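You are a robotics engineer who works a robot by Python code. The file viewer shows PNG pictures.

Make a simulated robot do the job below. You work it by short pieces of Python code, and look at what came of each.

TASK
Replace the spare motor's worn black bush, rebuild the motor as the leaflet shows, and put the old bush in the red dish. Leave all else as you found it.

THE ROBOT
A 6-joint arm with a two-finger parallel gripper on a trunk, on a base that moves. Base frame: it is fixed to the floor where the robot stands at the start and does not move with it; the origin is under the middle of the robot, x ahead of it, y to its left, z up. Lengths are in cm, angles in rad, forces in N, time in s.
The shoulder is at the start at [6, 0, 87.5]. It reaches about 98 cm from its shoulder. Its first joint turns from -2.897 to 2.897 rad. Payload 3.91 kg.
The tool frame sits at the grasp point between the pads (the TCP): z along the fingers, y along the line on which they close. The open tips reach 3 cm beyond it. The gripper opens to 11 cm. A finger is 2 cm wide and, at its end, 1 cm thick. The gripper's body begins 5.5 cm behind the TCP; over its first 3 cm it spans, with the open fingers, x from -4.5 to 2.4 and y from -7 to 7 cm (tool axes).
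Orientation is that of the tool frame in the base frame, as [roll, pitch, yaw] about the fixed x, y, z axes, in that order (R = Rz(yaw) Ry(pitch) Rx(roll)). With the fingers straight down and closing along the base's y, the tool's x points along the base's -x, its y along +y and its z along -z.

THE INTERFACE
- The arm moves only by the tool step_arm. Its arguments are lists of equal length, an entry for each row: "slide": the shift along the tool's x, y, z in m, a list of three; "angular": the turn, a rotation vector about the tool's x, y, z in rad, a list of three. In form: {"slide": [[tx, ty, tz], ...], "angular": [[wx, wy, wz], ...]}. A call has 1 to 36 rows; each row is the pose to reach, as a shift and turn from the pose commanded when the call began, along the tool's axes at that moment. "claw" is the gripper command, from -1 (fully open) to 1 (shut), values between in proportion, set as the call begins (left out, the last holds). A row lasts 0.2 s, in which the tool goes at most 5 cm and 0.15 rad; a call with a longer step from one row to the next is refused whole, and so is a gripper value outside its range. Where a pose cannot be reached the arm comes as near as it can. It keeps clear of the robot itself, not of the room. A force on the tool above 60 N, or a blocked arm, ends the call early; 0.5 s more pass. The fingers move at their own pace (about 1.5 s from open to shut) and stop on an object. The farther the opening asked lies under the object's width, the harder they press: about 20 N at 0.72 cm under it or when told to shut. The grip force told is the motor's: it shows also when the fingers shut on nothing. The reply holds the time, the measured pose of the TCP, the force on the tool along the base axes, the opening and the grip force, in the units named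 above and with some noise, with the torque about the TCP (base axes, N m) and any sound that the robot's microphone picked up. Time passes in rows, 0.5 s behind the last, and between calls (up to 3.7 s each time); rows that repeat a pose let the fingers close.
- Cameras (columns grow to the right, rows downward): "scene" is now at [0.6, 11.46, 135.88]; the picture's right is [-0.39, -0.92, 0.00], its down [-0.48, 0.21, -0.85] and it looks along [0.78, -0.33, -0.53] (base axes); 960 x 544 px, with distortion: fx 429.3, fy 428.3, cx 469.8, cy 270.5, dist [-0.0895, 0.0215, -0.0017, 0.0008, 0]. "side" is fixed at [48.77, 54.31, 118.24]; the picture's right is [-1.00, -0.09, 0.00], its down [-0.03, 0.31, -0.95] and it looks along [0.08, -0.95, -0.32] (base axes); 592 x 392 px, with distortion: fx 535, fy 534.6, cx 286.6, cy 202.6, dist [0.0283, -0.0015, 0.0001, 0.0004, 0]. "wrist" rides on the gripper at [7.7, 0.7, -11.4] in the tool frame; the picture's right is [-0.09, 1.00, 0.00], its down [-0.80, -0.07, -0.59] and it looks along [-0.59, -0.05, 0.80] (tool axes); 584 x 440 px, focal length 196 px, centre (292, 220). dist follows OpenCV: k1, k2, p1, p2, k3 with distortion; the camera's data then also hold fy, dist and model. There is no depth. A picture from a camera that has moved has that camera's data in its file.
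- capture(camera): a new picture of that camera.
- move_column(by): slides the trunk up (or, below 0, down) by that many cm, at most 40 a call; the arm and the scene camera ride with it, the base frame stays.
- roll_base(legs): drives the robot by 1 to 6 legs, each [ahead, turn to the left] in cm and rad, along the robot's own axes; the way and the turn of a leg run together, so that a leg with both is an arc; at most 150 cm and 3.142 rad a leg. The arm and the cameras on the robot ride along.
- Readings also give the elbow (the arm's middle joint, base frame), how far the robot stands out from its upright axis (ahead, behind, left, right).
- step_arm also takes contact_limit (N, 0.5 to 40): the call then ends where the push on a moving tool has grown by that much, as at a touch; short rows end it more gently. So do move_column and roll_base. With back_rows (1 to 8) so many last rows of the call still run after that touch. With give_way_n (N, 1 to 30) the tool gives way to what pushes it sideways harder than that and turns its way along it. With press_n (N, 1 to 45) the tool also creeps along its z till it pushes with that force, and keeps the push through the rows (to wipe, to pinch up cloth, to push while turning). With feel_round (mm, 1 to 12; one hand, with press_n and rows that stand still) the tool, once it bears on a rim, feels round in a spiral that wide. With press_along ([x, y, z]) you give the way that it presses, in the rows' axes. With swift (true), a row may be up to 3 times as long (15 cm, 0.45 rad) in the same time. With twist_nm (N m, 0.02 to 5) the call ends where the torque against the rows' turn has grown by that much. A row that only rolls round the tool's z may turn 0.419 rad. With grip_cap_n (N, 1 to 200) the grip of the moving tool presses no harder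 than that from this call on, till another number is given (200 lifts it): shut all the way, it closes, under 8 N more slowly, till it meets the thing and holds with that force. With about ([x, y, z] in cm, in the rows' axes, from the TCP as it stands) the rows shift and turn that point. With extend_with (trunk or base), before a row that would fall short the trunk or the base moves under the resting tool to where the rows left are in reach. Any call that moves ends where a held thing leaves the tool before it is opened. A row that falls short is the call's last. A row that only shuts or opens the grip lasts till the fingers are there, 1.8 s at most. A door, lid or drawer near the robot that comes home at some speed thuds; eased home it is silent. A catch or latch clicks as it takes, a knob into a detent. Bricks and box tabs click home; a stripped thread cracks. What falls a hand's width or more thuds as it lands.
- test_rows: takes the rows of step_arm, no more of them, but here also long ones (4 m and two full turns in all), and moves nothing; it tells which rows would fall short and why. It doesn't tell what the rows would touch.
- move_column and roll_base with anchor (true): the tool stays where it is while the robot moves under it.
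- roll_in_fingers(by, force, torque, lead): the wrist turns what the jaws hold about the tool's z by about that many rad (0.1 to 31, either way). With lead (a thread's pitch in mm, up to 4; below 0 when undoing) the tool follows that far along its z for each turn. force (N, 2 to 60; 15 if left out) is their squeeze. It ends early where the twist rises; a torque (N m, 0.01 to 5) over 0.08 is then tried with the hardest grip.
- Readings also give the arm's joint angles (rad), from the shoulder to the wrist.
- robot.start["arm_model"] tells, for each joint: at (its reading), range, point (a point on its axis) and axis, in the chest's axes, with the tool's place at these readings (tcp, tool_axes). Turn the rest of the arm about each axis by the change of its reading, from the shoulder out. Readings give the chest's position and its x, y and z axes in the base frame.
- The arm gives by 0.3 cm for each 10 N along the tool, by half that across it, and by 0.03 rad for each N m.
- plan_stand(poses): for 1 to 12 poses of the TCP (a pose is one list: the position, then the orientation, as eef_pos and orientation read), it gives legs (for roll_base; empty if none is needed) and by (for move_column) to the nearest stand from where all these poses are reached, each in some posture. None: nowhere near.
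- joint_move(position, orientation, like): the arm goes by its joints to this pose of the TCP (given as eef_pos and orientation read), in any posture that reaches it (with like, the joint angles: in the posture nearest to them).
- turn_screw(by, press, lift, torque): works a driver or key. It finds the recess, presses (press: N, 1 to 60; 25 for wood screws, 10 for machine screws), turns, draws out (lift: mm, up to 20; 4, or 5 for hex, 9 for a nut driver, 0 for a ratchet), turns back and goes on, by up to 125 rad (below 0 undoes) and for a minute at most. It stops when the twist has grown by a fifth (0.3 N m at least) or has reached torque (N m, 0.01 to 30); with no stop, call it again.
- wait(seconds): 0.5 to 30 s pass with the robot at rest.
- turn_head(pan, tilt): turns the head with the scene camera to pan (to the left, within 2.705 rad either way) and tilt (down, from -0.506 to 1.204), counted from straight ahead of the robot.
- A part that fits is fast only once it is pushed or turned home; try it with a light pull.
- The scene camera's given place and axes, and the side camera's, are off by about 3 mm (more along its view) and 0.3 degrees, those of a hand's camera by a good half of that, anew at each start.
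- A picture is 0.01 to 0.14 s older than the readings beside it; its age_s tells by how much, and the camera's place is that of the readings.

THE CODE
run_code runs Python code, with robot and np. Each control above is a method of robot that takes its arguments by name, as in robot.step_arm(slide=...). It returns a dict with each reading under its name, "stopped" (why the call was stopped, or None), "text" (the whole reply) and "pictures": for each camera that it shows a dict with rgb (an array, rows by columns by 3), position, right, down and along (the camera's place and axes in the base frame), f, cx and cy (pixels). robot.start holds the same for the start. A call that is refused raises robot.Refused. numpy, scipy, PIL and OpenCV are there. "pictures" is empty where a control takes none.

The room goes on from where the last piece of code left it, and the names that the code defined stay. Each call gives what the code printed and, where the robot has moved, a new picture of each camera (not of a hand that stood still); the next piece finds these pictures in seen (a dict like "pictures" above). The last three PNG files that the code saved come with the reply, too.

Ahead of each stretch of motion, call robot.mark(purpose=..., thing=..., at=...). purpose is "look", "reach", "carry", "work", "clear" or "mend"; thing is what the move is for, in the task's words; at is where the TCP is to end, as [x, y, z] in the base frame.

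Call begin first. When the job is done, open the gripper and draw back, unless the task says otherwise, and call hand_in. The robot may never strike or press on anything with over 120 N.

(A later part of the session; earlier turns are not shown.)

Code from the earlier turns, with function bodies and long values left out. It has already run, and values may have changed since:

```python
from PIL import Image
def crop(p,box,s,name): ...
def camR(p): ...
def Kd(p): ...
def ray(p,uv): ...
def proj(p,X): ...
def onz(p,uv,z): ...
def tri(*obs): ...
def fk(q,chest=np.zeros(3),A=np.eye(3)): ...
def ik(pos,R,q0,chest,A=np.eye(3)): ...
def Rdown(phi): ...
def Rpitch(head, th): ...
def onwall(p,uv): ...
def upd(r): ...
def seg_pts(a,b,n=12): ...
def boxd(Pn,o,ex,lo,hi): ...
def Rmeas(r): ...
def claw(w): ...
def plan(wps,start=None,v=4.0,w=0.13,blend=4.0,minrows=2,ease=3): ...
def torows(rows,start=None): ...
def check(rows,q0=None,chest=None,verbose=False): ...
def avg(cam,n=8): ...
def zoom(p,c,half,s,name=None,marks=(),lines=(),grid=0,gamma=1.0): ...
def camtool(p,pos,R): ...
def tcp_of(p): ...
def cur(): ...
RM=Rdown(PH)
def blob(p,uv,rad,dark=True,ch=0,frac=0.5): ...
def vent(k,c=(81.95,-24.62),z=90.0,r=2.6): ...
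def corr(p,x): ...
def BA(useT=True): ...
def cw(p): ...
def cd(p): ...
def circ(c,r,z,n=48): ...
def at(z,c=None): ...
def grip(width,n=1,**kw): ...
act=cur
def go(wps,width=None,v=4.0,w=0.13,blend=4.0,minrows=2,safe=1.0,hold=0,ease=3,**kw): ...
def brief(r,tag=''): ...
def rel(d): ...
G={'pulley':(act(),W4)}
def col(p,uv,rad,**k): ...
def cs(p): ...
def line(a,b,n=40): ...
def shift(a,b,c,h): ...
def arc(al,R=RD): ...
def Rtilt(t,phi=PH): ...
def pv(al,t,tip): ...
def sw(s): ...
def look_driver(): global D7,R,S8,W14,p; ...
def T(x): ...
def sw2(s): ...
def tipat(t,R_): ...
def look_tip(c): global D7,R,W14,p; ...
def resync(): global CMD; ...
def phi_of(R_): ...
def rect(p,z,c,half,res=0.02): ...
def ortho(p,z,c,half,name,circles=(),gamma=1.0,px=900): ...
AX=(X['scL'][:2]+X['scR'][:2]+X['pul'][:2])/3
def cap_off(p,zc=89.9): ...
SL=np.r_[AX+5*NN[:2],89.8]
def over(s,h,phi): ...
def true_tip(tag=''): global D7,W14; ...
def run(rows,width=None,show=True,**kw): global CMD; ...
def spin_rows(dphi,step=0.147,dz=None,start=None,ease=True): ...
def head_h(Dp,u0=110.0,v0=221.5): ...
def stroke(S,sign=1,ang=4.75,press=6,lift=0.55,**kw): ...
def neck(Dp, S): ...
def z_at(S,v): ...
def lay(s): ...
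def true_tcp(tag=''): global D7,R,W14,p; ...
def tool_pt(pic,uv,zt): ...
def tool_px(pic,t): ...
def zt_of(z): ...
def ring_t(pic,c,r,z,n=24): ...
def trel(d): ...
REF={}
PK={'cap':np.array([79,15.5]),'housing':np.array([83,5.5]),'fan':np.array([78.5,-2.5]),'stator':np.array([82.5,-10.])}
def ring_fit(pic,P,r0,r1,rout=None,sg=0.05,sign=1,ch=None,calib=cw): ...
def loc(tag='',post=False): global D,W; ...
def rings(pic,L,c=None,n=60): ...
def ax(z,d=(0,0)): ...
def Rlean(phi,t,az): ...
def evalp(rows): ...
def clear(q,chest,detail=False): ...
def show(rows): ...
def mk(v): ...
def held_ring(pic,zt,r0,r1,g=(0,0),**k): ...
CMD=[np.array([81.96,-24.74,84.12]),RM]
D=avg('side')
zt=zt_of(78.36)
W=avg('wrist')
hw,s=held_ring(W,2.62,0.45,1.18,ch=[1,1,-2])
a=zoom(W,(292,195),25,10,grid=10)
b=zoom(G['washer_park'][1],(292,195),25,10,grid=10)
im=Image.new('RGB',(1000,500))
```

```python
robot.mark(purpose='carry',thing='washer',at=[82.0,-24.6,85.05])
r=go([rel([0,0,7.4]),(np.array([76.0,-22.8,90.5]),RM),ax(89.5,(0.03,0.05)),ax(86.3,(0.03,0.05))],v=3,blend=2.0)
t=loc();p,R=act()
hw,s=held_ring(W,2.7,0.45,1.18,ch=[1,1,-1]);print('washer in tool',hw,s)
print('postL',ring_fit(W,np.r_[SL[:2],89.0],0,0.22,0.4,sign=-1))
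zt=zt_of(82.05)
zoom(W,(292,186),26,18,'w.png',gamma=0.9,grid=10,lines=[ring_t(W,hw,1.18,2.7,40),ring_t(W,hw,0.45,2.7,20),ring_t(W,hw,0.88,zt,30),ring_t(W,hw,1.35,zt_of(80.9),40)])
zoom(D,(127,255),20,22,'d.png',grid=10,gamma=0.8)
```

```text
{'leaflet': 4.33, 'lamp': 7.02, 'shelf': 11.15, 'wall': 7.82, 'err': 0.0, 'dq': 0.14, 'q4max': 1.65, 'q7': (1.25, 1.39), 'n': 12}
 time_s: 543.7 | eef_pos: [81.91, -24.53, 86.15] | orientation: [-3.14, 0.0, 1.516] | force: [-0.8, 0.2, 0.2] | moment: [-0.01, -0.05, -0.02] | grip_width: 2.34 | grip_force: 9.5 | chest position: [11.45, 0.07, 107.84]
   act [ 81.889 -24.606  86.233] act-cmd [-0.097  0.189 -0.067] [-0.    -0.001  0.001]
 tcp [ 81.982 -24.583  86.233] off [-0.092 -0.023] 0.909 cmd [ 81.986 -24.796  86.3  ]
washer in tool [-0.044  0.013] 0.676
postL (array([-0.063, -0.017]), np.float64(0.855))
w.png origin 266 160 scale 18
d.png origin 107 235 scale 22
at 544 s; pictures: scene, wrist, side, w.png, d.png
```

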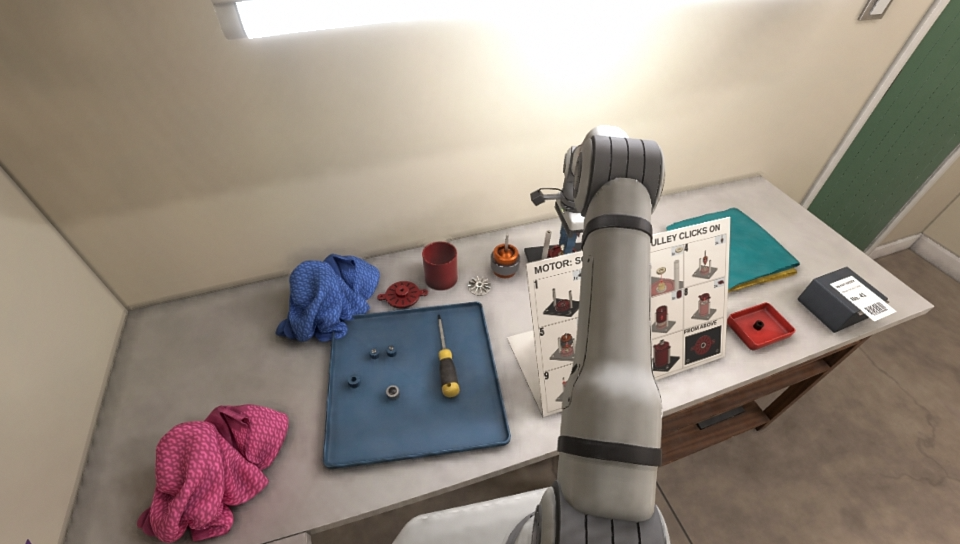

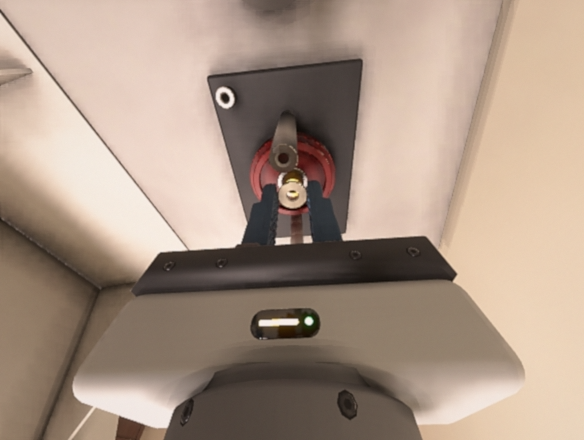

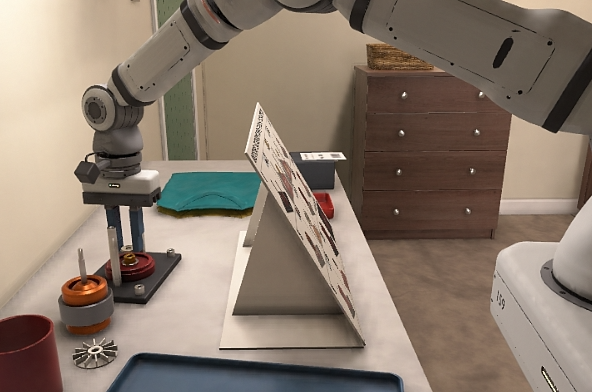

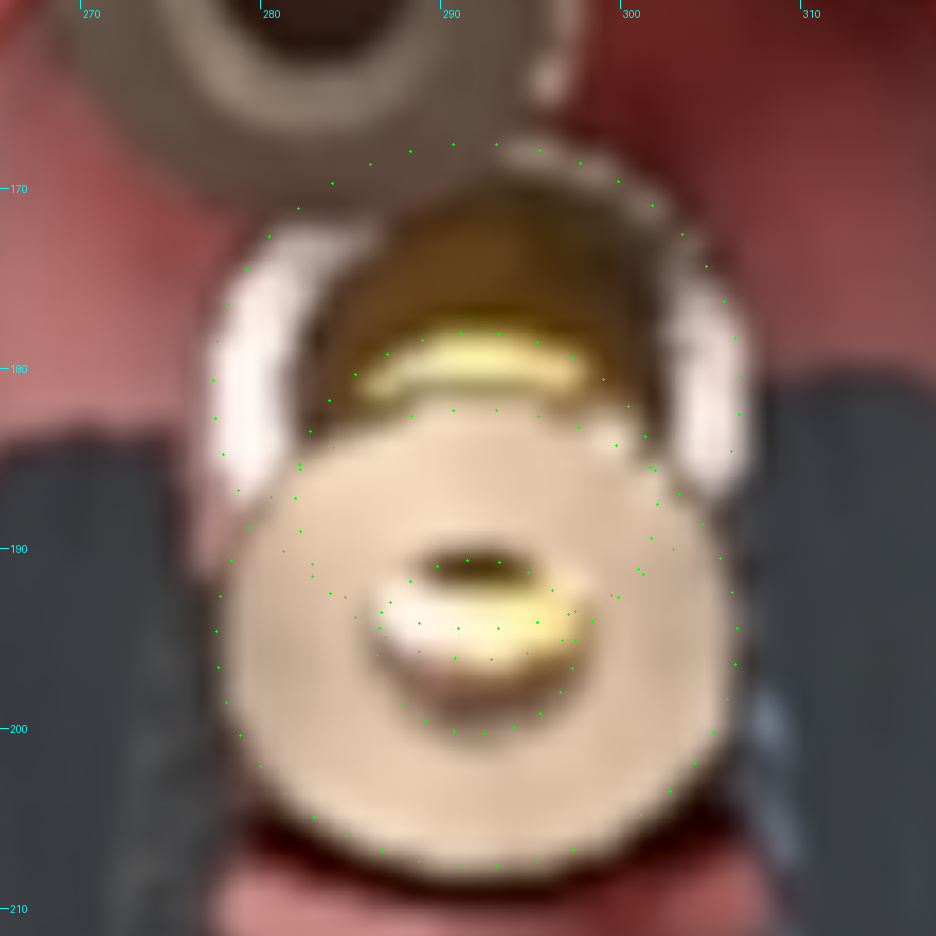

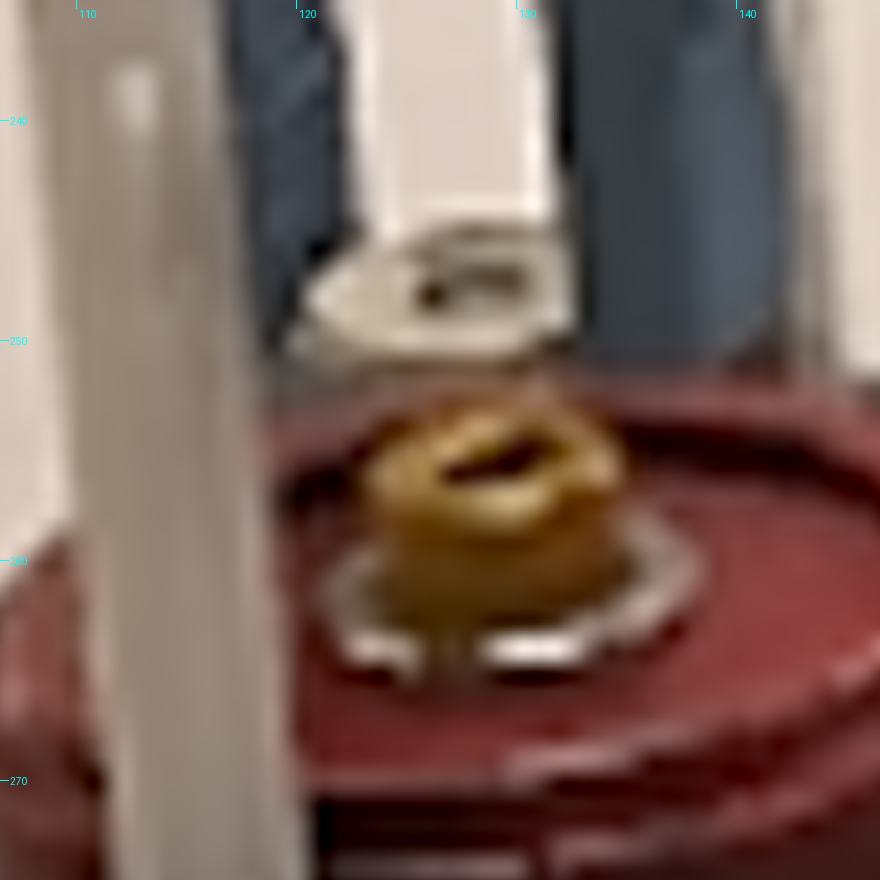

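```python
r=go([rel([0,0,-1.05])],v=0.3,ease=2,contact_limit=2.5)
t=loc();p,R=act()
print('postL',ring_fit(W,np.r_[SL[:2],89.0],0,0.22,0.4,sign=-1))
hw,s=held_ring(W,2.7,0.45,1.18,ch=[1,1,-1]);print('washer in tool',hw,s)
zt=zt_of(82.05)
zoom(W,(292,188),26,18,'w.png',gamma=0.9,grid=10,lines=[ring_t(W,hw,0.45,2.7,20),ring_t(W,hw,0.42,zt,30),ring_t(W,hw,1.35,zt_of(80.9),40)])
zoom(D,(127,255),20,22,'d.png',grid=10,gamma=0.8)
```

```text
{'leaflet': 7.24, 'lamp': 11.52, 'shelf': 17.15, 'wall': 7.82, 'err': 0.0, 'dq': 0.0, 'q4max': 1.13, 'q7': (1.26, 1.26), 'n': 6}
 time_s: 545.0 | eef_pos: [81.9, -24.65, 85.22] | orientation: [-3.141, 0.001, 1.515] | force: [0.1, 0.1, -0.6] | moment: [0.02, 0.0, -0.01] | grip_width: 2.34 | grip_force: 9.3 | chest position: [11.46, 0.06, 107.84]
   act [ 81.954 -24.592  85.113] act-cmd [-0.032  0.203 -0.137] [-0.     0.001  0.   ]
 tcp [ 81.932 -24.686  85.113] off [0.022 0.094] 0.892 cmd [ 81.986 -24.796  85.25 ]
postL (array([0.021, 0.15 ]), np.float64(0.822))
washer in tool [-0.021  0.006] 0.924
w.png origin 266 162 scale 18
d.png origin 107 235 scale 22
at 545 s; pictures: scene, wrist, side, w.png, d.png
```

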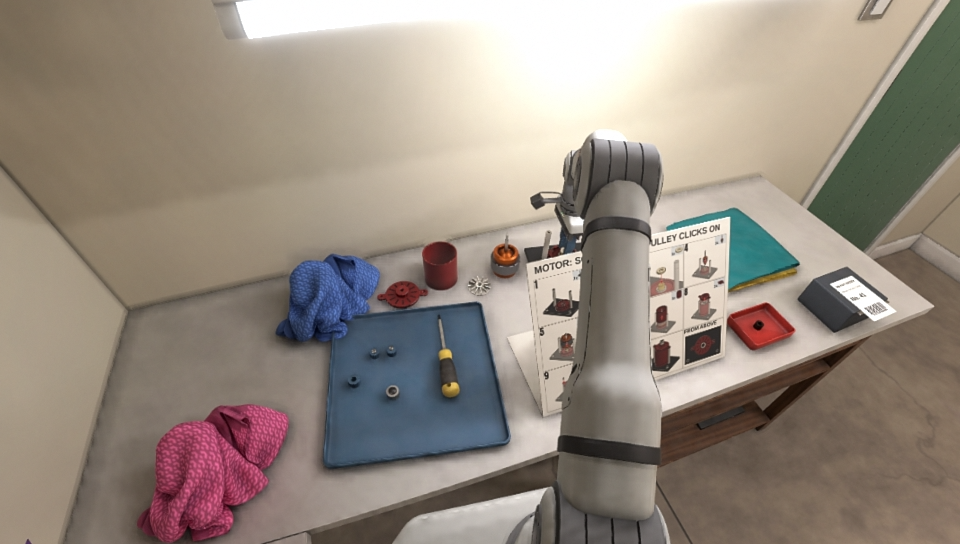

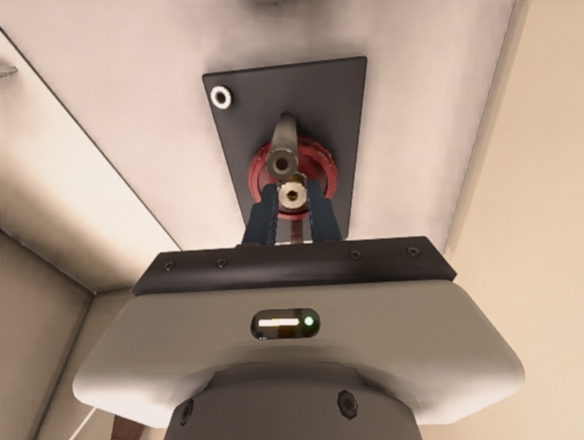

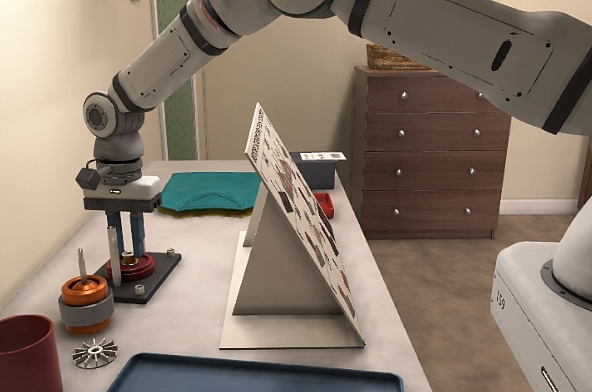

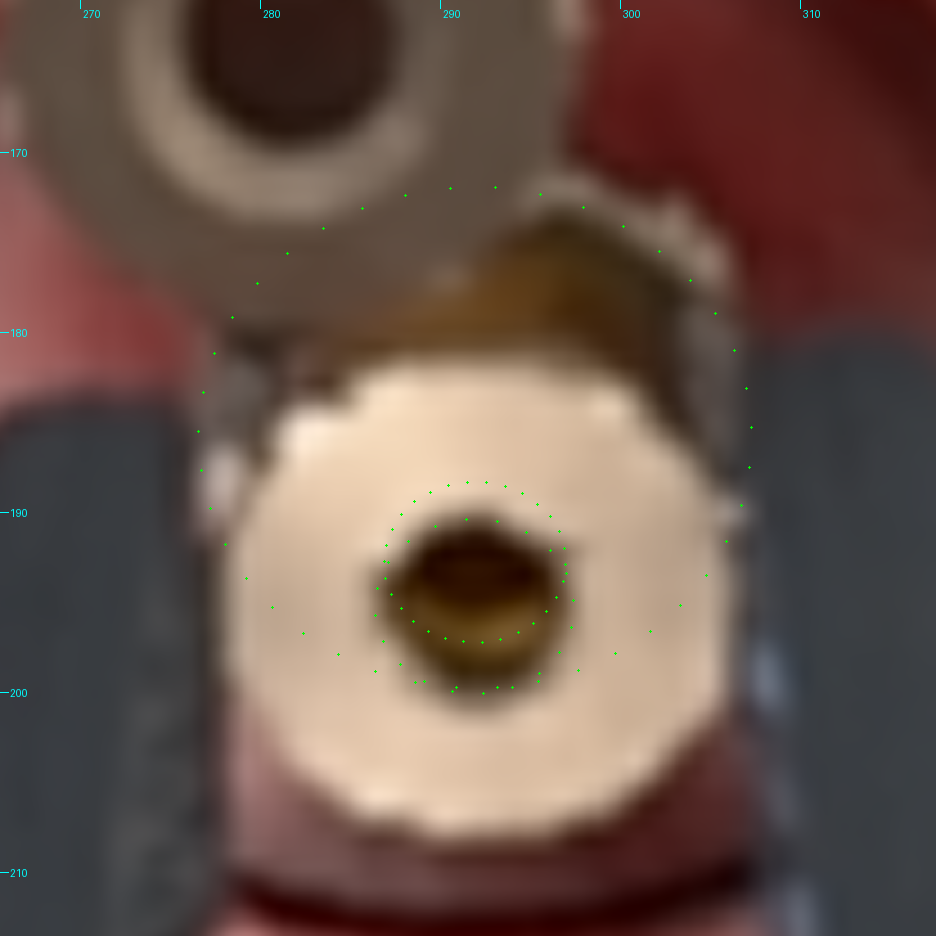

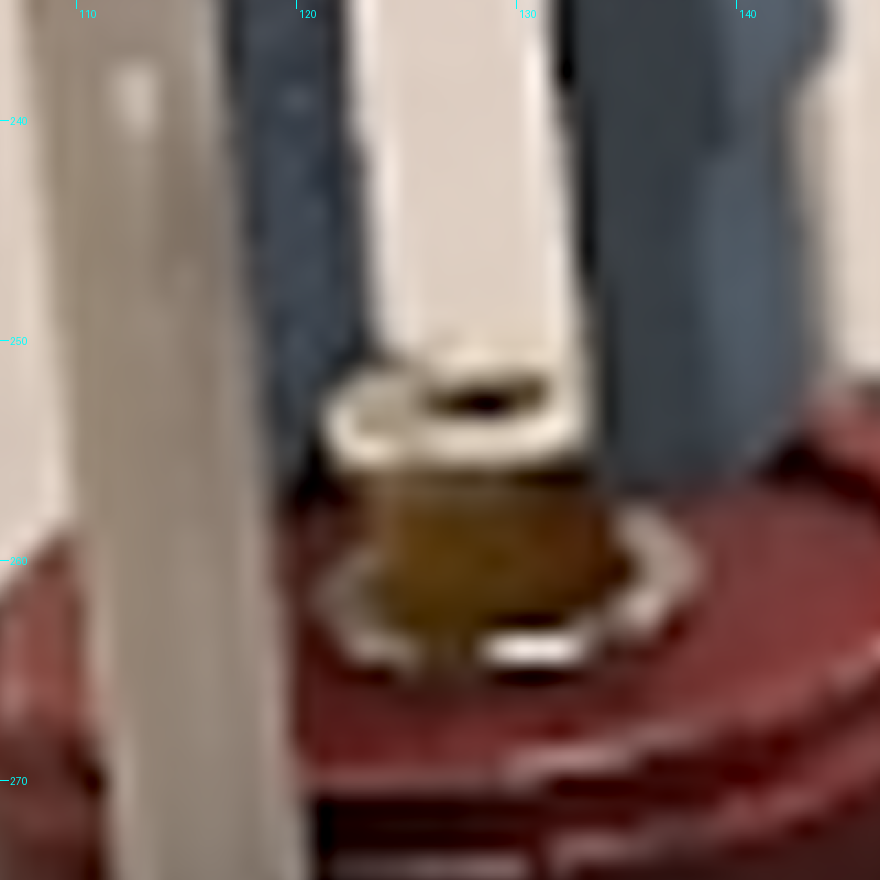

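```python
r=go([rel([0.01,0.07,-0.03]),rel([0.01,0.07,-0.3])],v=0.08,ease=1,blend=0.02,contact_limit=2.5)
t=loc()
robot.mark(purpose='clear',thing='washer',at=[82.0,-24.6,89])
grip(3.1,grip_cap_n=200)
t=loc();p,R=act()
o,s=ring_fit(W,at(82.4),0.45,1.18,ch=[1,1,-1]);print('washer true centre',AX+o-(p-t)[:2],s)
hw,s=held_ring(W,zt_of(82.4),0.45,1.18,ch=[1,1,-1]);zt=zt_of(82.05)
zoom(W,(292,188),26,18,'w.png',gamma=0.9,grid=10,lines=[ring_t(W,hw,0.45,zt-0.35,20),ring_t(W,hw,0.42,zt,30),ring_t(W,hw,1.35,zt_of(80.9),40)])
zoom(D,(127,255),20,22,'d.png',grid=10,gamma=0.8)
Wr,Dr,tr_=REF['washer_hover'];o,s=ring_fit(Wr,at(82.4),0.45,1.18,ch=[1,1,-1]);print('orig washer centre',AX+o-(tcp_of(Wr)[0]-tr_)[:2],s)
```

```text
{'leaflet': 7.07, 'lamp': 11.87, 'shelf': 17.56, 'wall': 7.8, 'err': 0.0, 'dq': 0.0, 'q4max': 1.13, 'q7': (1.26, 1.26), 'n': 6}
 time_s: 546.9 | eef_pos: [82.04, -24.51, 85.13] | orientation: [3.141, 0.001, 1.515] | force: [-0.9, -0.2, 1.7] | moment: [0.02, -0.02, 0.0] | grip_width: 2.34 | grip_force: 9.4 | chest position: [11.45, 0.07, 107.84] | stopped in row 6: the force on the tool changed by as much as was asked; the commanded pose now lies on the row's line, as far along as the tool got
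   act [ 81.871 -24.516  85.087] act-cmd [-0.125  0.209  0.137] [0.001 0.001 0.002]
   cmd on line [ 81.996 -24.726  85.108]
 tcp [ 82.011 -24.557  85.087] off [-0.14  0.04] 0.89 cmd [ 81.996 -24.726  85.108]
 time_s: 547.4 | eef_pos: [81.85, -24.46, 85.06] | orientation: [-3.141, 0.001, 1.515] | force: [-0.6, -0.1, 0.7] | mean force: [-0.08, -0.11, -0.1] | moment: [-0.02, -0.01, 0.02] | grip_width: 3.11 | grip_force: 0.1 | chest position: [11.46, 0.07, 107.84]
   at [ 81.891 -24.552  85.043]
 tcp [ 81.925 -24.54   85.043] off [-0.034 -0.012] 0.892 cmd [ 81.996 -24.726  85.108]
washer true centre [ 81.993 -24.565] 0.901
w.png origin 266 162 scale 18
d.png origin 107 235 scale 22
orig washer centre [ 81.95  -24.612] 0.87
at 547 s; pictures: scene, wrist, side, w.png, d.png
```

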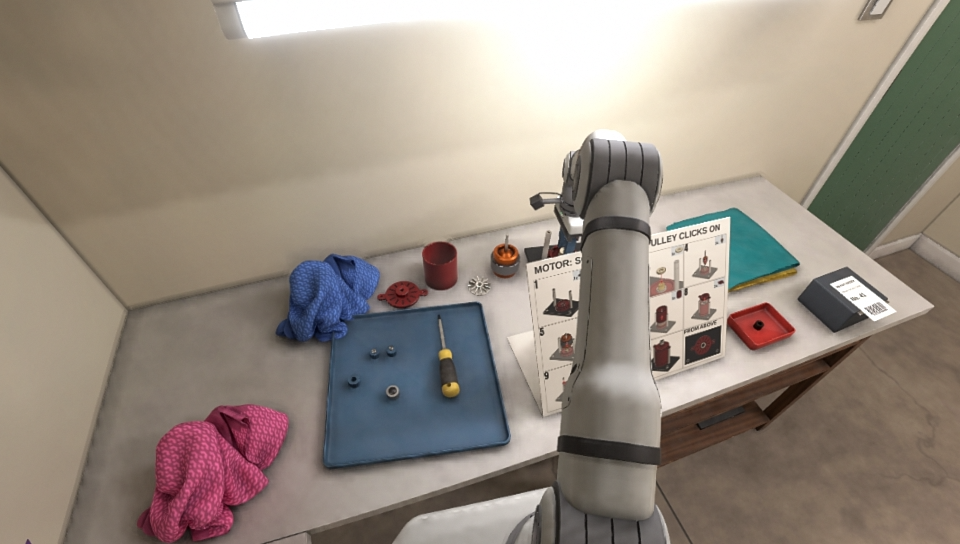

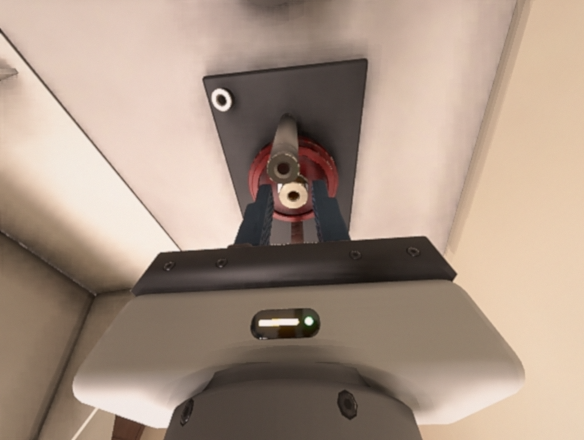

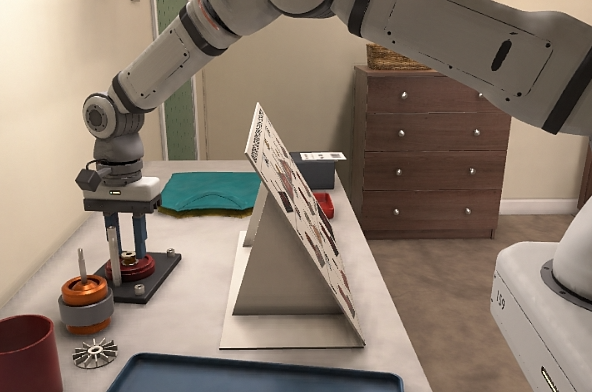

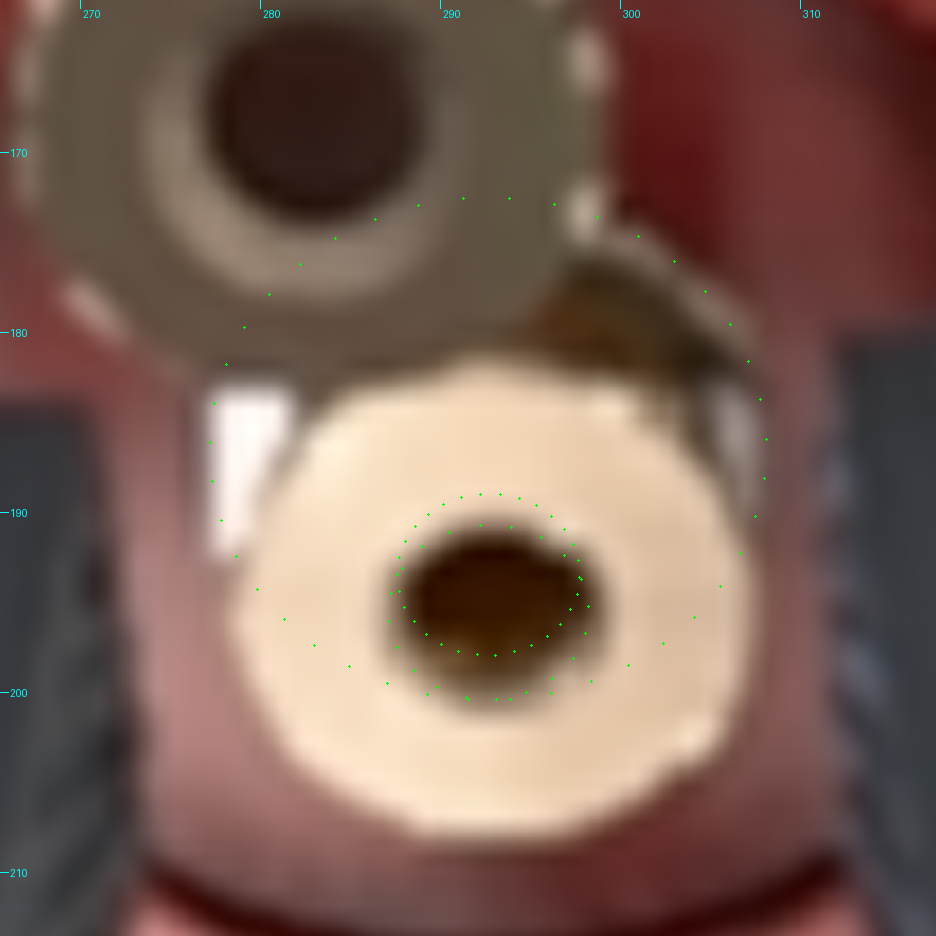

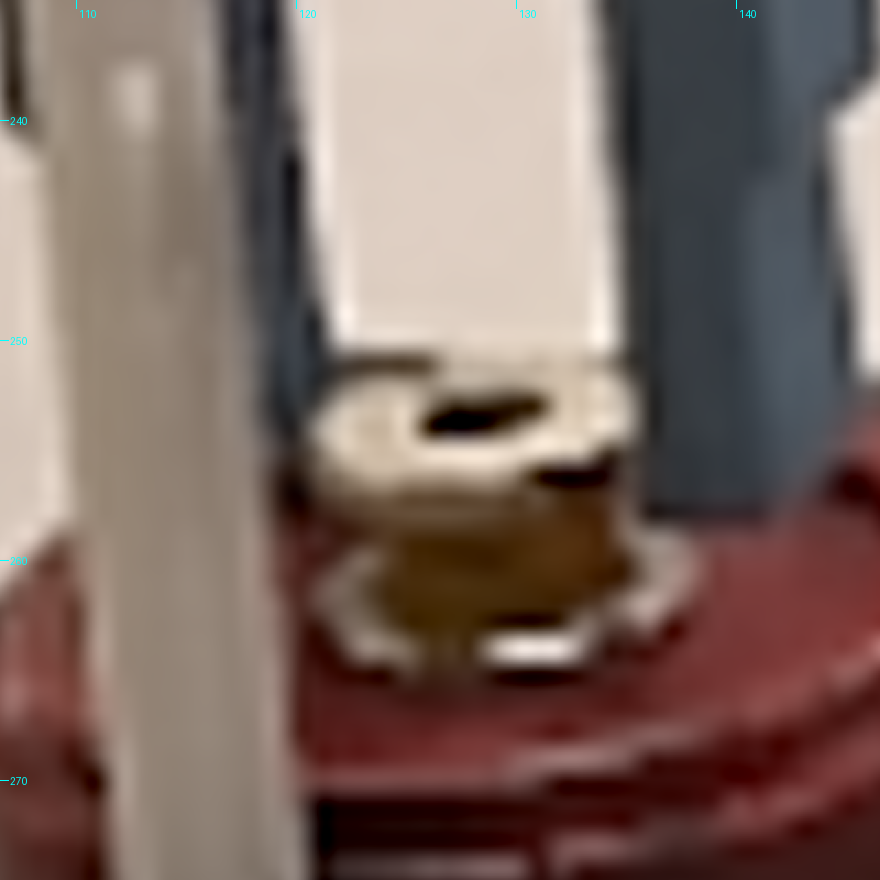

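```python
robot.mark(purpose='reach',thing='rotor',at=[82.55,-9.7,87.75])
RP=np.array([82.57,-9.94])
r=go([rel([0,0,8.5]),(at(93.8,RP+[0,-1]),RM),(at(91.5,RP),RM),(at(89.2,RP),RM)],v=3,blend=1.5,width=2.6)
W=avg('wrist');D=avg('side');p,R=act()
zoom(W,(292,195),40,12,'w.png',grid=10);zoom(D,(84,272),35,13,'d.png',grid=10)
```

```text
{'leaflet': 7.63, 'lamp': 6.78, 'shelf': 11.77, 'wall': 5.6, 'err': 0.0, 'dq': 0.04, 'q4max': 1.3, 'q7': (1.26, 1.47), 'n': 12}
 time_s: 550.3 | eef_pos: [82.61, -9.74, 89.03] | orientation: [-3.141, 0.001, 1.515] | force: [-0.3, 0.1, 0.2] | moment: [0.0, -0.03, -0.02] | grip_width: 2.6 | grip_force: 0.0 | chest position: [11.46, 0.07, 107.84]
   act [82.51  -9.632 89.123] act-cmd [-0.06   0.308 -0.077] [-0.     0.001  0.   ]
w.png origin 252 155 scale 12
d.png origin 49 237 scale 13
at 550 s; pictures: scene, wrist, side, w.png, d.png
```

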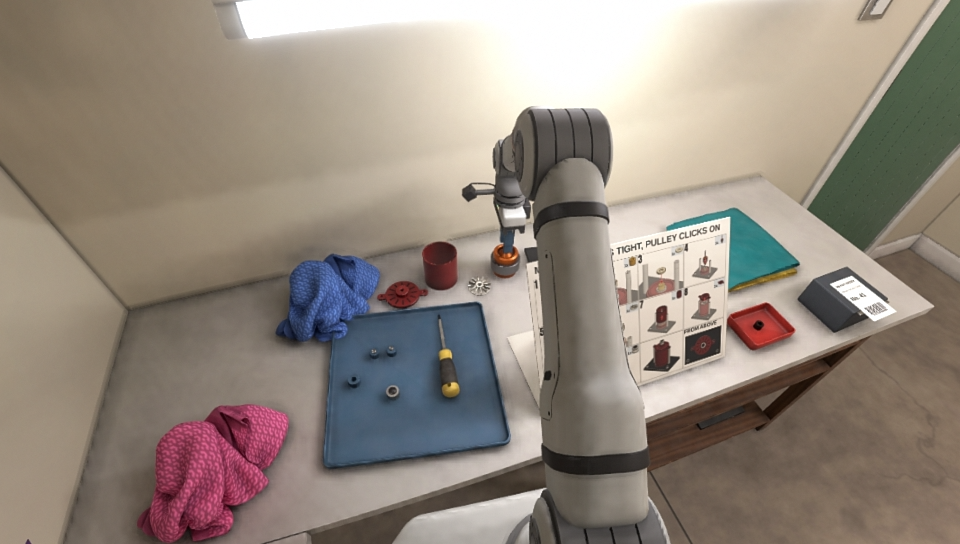

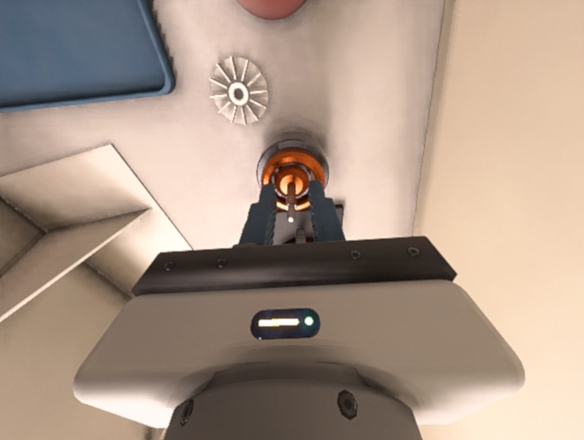

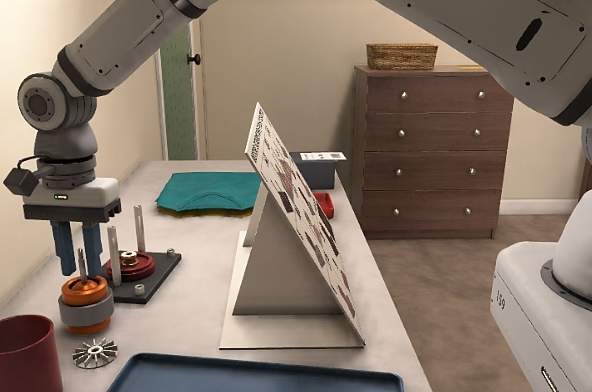

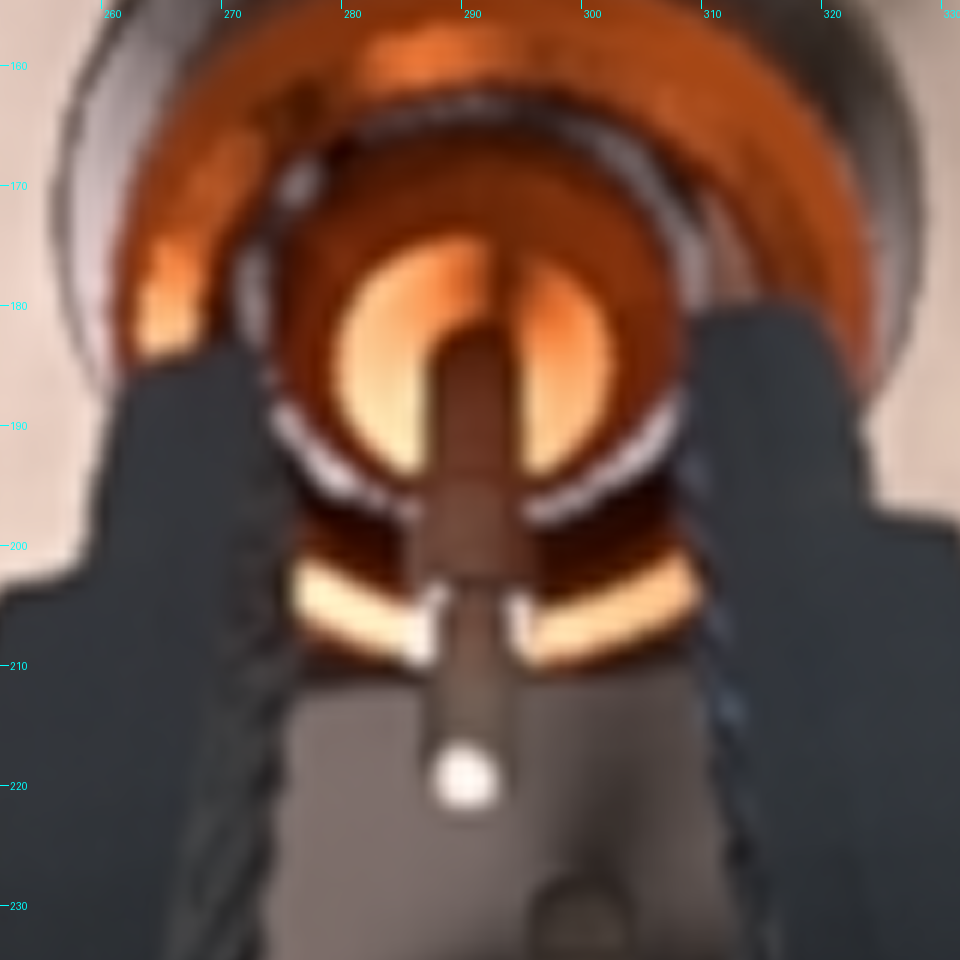

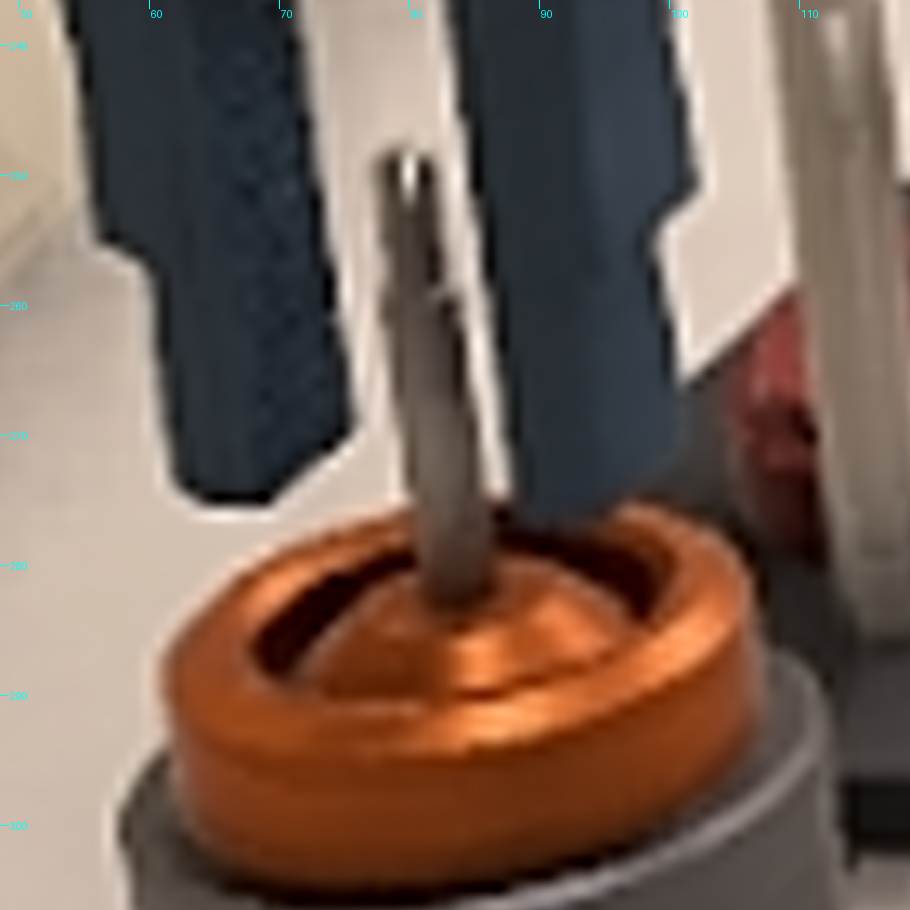

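```python
def rotor_axis(pic,dz):
    p_,R_=tcp_of(pic)
    a,s1=held_ring(pic,p_[2]-(87.45+dz),0.42,1.0,rout=1.25,ch=[0.3,1,0.5])
    b,s2=held_ring(pic,p_[2]-(92.7+dz),0,0.2,rout=0.32,sg=0.03)
    return a,b,np.degrees((b-a)/5.25),s1,s2
print('ref',rotor_axis(REF['rotor_hover'][0],0))
print('ref2',rotor_axis(REF['stator_hover'][0],0))
print('now',rotor_axis(W,-2.92))
```

```text
ref (array([0.155, 0.221]), array([0.254, 0.242]), array([1.077, 0.233]), np.float64(0.565), np.float64(0.679))
ref2 (array([-0.087, -0.04 ]), array([-0.   , -0.001]), array([0.946, 0.42 ]), np.float64(0.62), np.float64(0.662))
now (array([-0.048, -0.093]), array([ 0.016, -0.094]), array([ 0.698, -0.016]), np.float64(0.671), np.float64(0.954))
at 550 s; pictures: none, as the robot has not moved
```

```python
r=go([trel([-0.02,-0.07,1.35])],v=0.5,ease=2,width=1.7,contact_limit=3)
r=grip(0)
W=avg('wrist');G['rotor2']=(act(),W,list(CMD))
robot.mark(purpose='carry',thing='rotor',at=[82.0,-24.6,90.75])
r=go([rel([0,0,4.0])],v=1.0,ease=2,contact_limit=8)
assert not r['stopped']
r=go([rel([0,0,8.6]),ax(100.6,(0.05,1.0)),ax(97.5),ax(93.95)],v=3,blend=1.5)
t=loc();p,R=act()
Wr,Dr,tr_=REF['rotor_up'];print('ref tcp',tr_)
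im=Image.new('RGB',(1000,1000))
im.paste(zoom(W,(292,188),50,5,gamma=0.7,grid=10),(0,0));im.paste(zoom(Wr,(292,188),50,5,gamma=0.7,grid=10),(500,0))
im.paste(zoom(D,(127,243),20,12.5,gamma=0.8,grid=10),(0,500));im.paste(zoom(Dr,(127,243),20,12.5,gamma=0.8,grid=10),(500,500));im.save('w.png')
```

```text
{'leaflet': 10.82, 'lamp': 7.4, 'shelf': 12.82, 'wall': 5.61, 'err': 0.0, 'dq': 0.01, 'q4max': 1.3, 'q7': (1.47, 1.47), 'n': 5}
 time_s: 551.8 | eef_pos: [82.47, -9.81, 87.77] | orientation: [-3.141, 0.001, 1.515] | force: [-0.5, -0.2, 0.7] | moment: [-0.02, 0.07, -0.02] | grip_width: 1.71 | grip_force: 0.1 | chest position: [11.45, 0.07, 107.84]
   act [82.522 -9.693 87.735] act-cmd [ 0.023  0.263 -0.115] [-0.002  0.     0.002]
 time_s: 552.5 | eef_pos: [82.48, -9.8, 87.8] | orientation: [-3.141, 0.001, 1.515] | force: [-0.1, 0.2, 2.2] | mean force: [-0.06, -0.14, 1.45] | moment: [-0.01, 0.0, 0.02] | grip_width: 0.76 | grip_force: 20.0 | chest position: [11.44, 0.07, 107.84]
   at [82.536 -9.685 87.767]
{'leaflet': 10.99, 'lamp': 6.84, 'shelf': 11.99, 'wall': 5.68, 'err': 0.0, 'dq': 0.01, 'q4max': 1.3, 'q7': (1.47, 1.47), 'n': 6}
 time_s: 554.6 | eef_pos: [82.48, -9.56, 91.7] | orientation: [-3.141, 0.001, 1.515] | force: [0.4, 0.7, -2.7] | moment: [-0.01, -0.01, 0.03] | grip_width: 0.76 | grip_force: 20.3 | chest position: [11.47, 0.08, 107.84]
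   act [82.377 -9.693 91.827] act-cmd [-0.122  0.263 -0.023] [0.001 0.002 0.001]
{'leaflet': 12.21, 'lamp': 6.19, 'shelf': 10.68, 'wall': 5.68, 'err': 0.0, 'dq': 0.05, 'q4max': 1.29, 'q7': (1.26, 1.47), 'n': 13}
 time_s: 557.8 | eef_pos: [81.8, -24.52, 93.87] | orientation: [-3.141, 0.001, 1.515] | force: [0.2, -0.1, -3.2] | moment: [-0.02, 0.01, -0.02] | grip_width: 0.76 | grip_force: 20.3 | chest position: [11.47, 0.06, 107.84]
   act [ 81.821 -24.61   93.92 ] act-cmd [-0.135  0.235 -0.03 ] [-0.001  0.002  0.001]
 tcp [ 81.857 -24.656  93.92 ] off [-0.036  0.046] 0.964 cmd [ 81.956 -24.846  93.95 ]
ref tcp [ 82.003 -24.654  93.878]
at 558 s; pictures: scene, wrist, side, w.png
```

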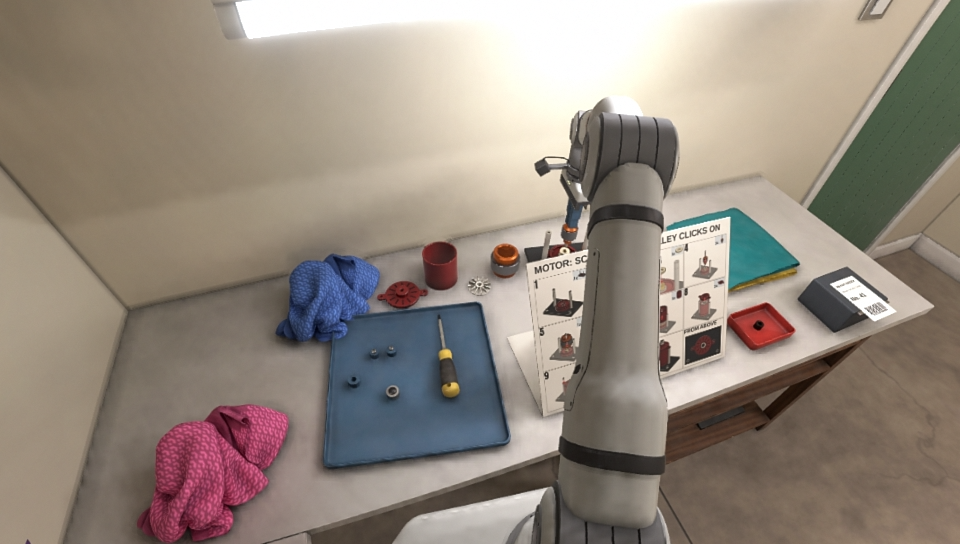

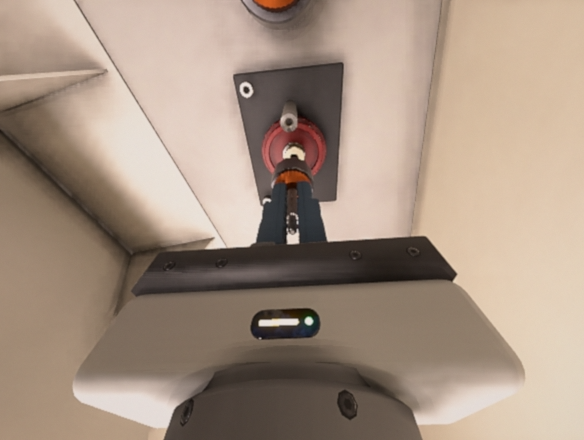

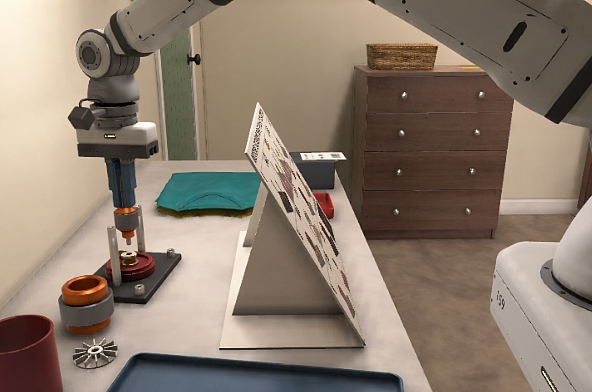

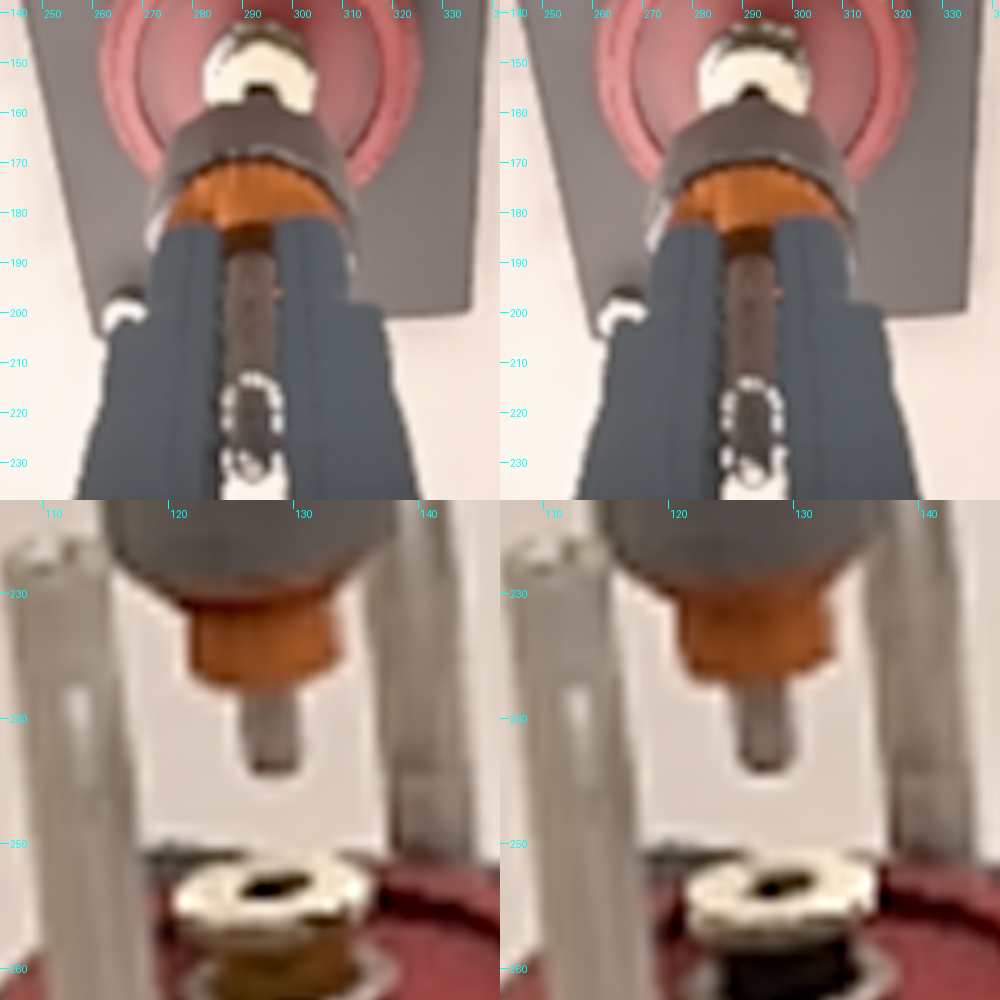

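```python
r=go([(np.array([82.0,-24.82,92.55]),RM)],v=0.35,ease=2,contact_limit=3)
t=loc();p,R=act()
print('postL',ring_fit(W,np.r_[SL[:2],89.0],0,0.22,0.4,sign=-1))
im=Image.new('RGB',(1000,500))
im.paste(zoom(W,(292,165),25,10,gamma=0.7,grid=10),(0,0))
im.paste(zoom(D,(128,250),12.5,20,gamma=0.8,grid=5),(500,0));im.save('w.png')
```

```text
{'leaflet': 11.71, 'lamp': 9.4, 'shelf': 14.55, 'wall': 7.81, 'err': 0.0, 'dq': 0.01, 'q4max': 1.11, 'q7': (1.26, 1.26), 'n': 6}
 time_s: 559.3 | eef_pos: [82.05, -24.6, 92.48] | orientation: [-3.141, 0.001, 1.515] | force: [-0.1, 0.0, -3.6] | moment: [0.0, -0.02, -0.01] | grip_width: 0.76 | grip_force: 19.9 | chest position: [11.48, 0.06, 107.84]
   act [ 82.063 -24.697  92.552] act-cmd [0.063 0.123 0.002] [-0.001  0.001  0.001]
 tcp [ 82.056 -24.687  92.552] off [ 0.007 -0.01 ] 0.951 cmd [ 82.   -24.82  92.55]
postL (array([ 0.015, -0.015]), np.float64(0.868))
at 559 s; pictures: scene, wrist, side, w.png
```

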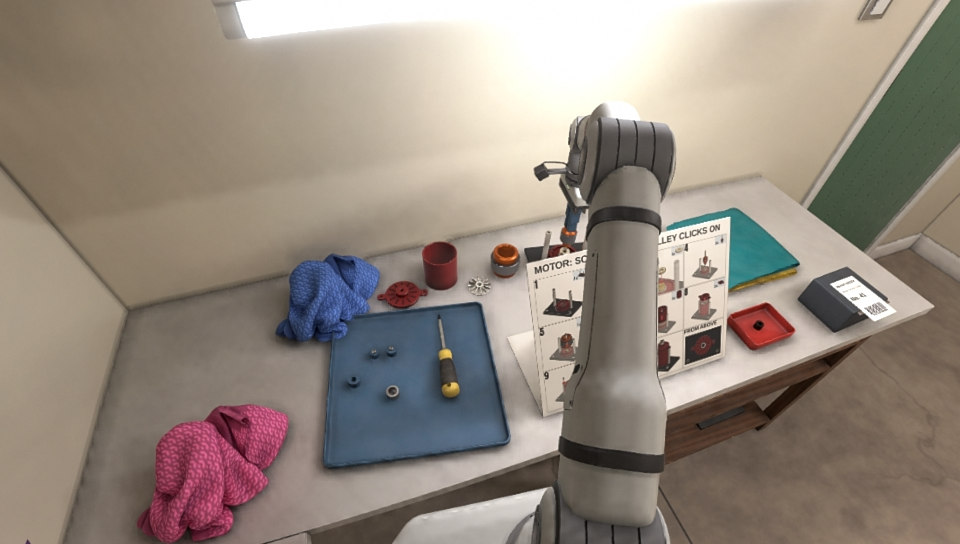

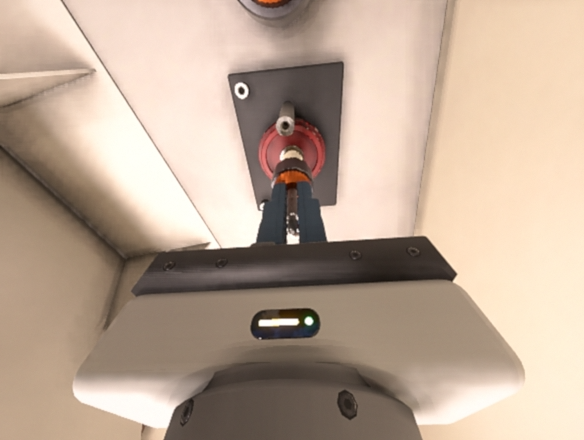

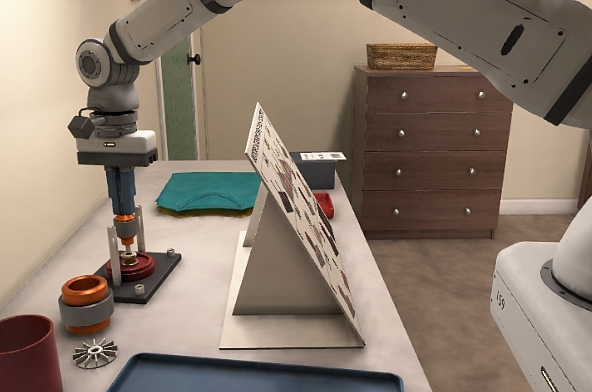

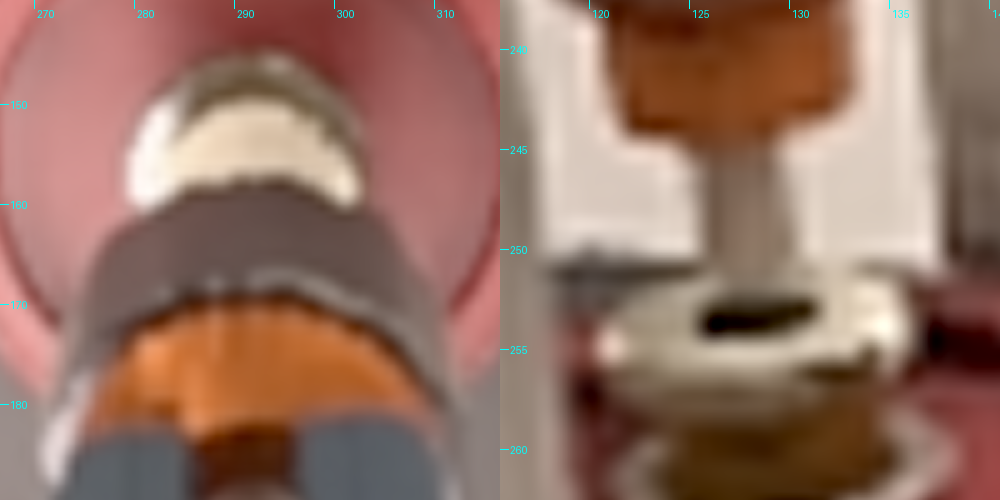

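```python
r=go([rel([-0.04,0.07,-0.1]),rel([-0.04,0.07,-2.1])],v=0.13,ease=1,blend=0.05,contact_limit=3.5)
t=loc();p,R=act()
Wr,Dr,tr_=REF['rotor_grip'];print('ref tcp',tr_)
im=Image.new('RGB',(1000,1000))
im.paste(zoom(W,(292,188),50,5,gamma=0.7,grid=10),(0,0));im.paste(zoom(Wr,(292,188),50,5,gamma=0.7,grid=10),(500,0))
im.paste(zoom(D,(127,246),20,12.5,gamma=0.8,grid=10),(0,500));im.paste(zoom(Dr,(127,246),20,12.5,gamma=0.8,grid=10),(500,500));im.save('w.png')
```

```text
{'leaflet': 10.41, 'lamp': 9.64, 'shelf': 14.89, 'wall': 7.83, 'err': 0.0, 'dq': 0.0, 'q4max': 1.13, 'q7': (1.26, 1.26), 'n': 18}
 time_s: 563.3 | eef_pos: [81.95, -24.5, 90.86] | orientation: [-3.141, 0.001, 1.515] | force: [-0.1, -0.5, -1.5] | moment: [0.02, -0.01, -0.02] | grip_width: 0.76 | grip_force: 19.8 | chest position: [11.46, 0.06, 107.84] | stopped in row 18: the force on the tool changed by as much as was asked; the commanded pose now lies on the row's line, as far along as the tool got
   act [ 81.962 -24.571  90.748] act-cmd [0.002 0.179 0.298] [-0.001  0.     0.   ]
   cmd on line [ 81.96  -24.75   90.803]
 tcp [ 81.994 -24.583  90.748] off [-0.032  0.012] 0.939 cmd [ 81.96  -24.75   90.803]
ref tcp [ 81.943 -24.582  90.652]
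at 563 s; pictures: scene, wrist, side, w.png
```

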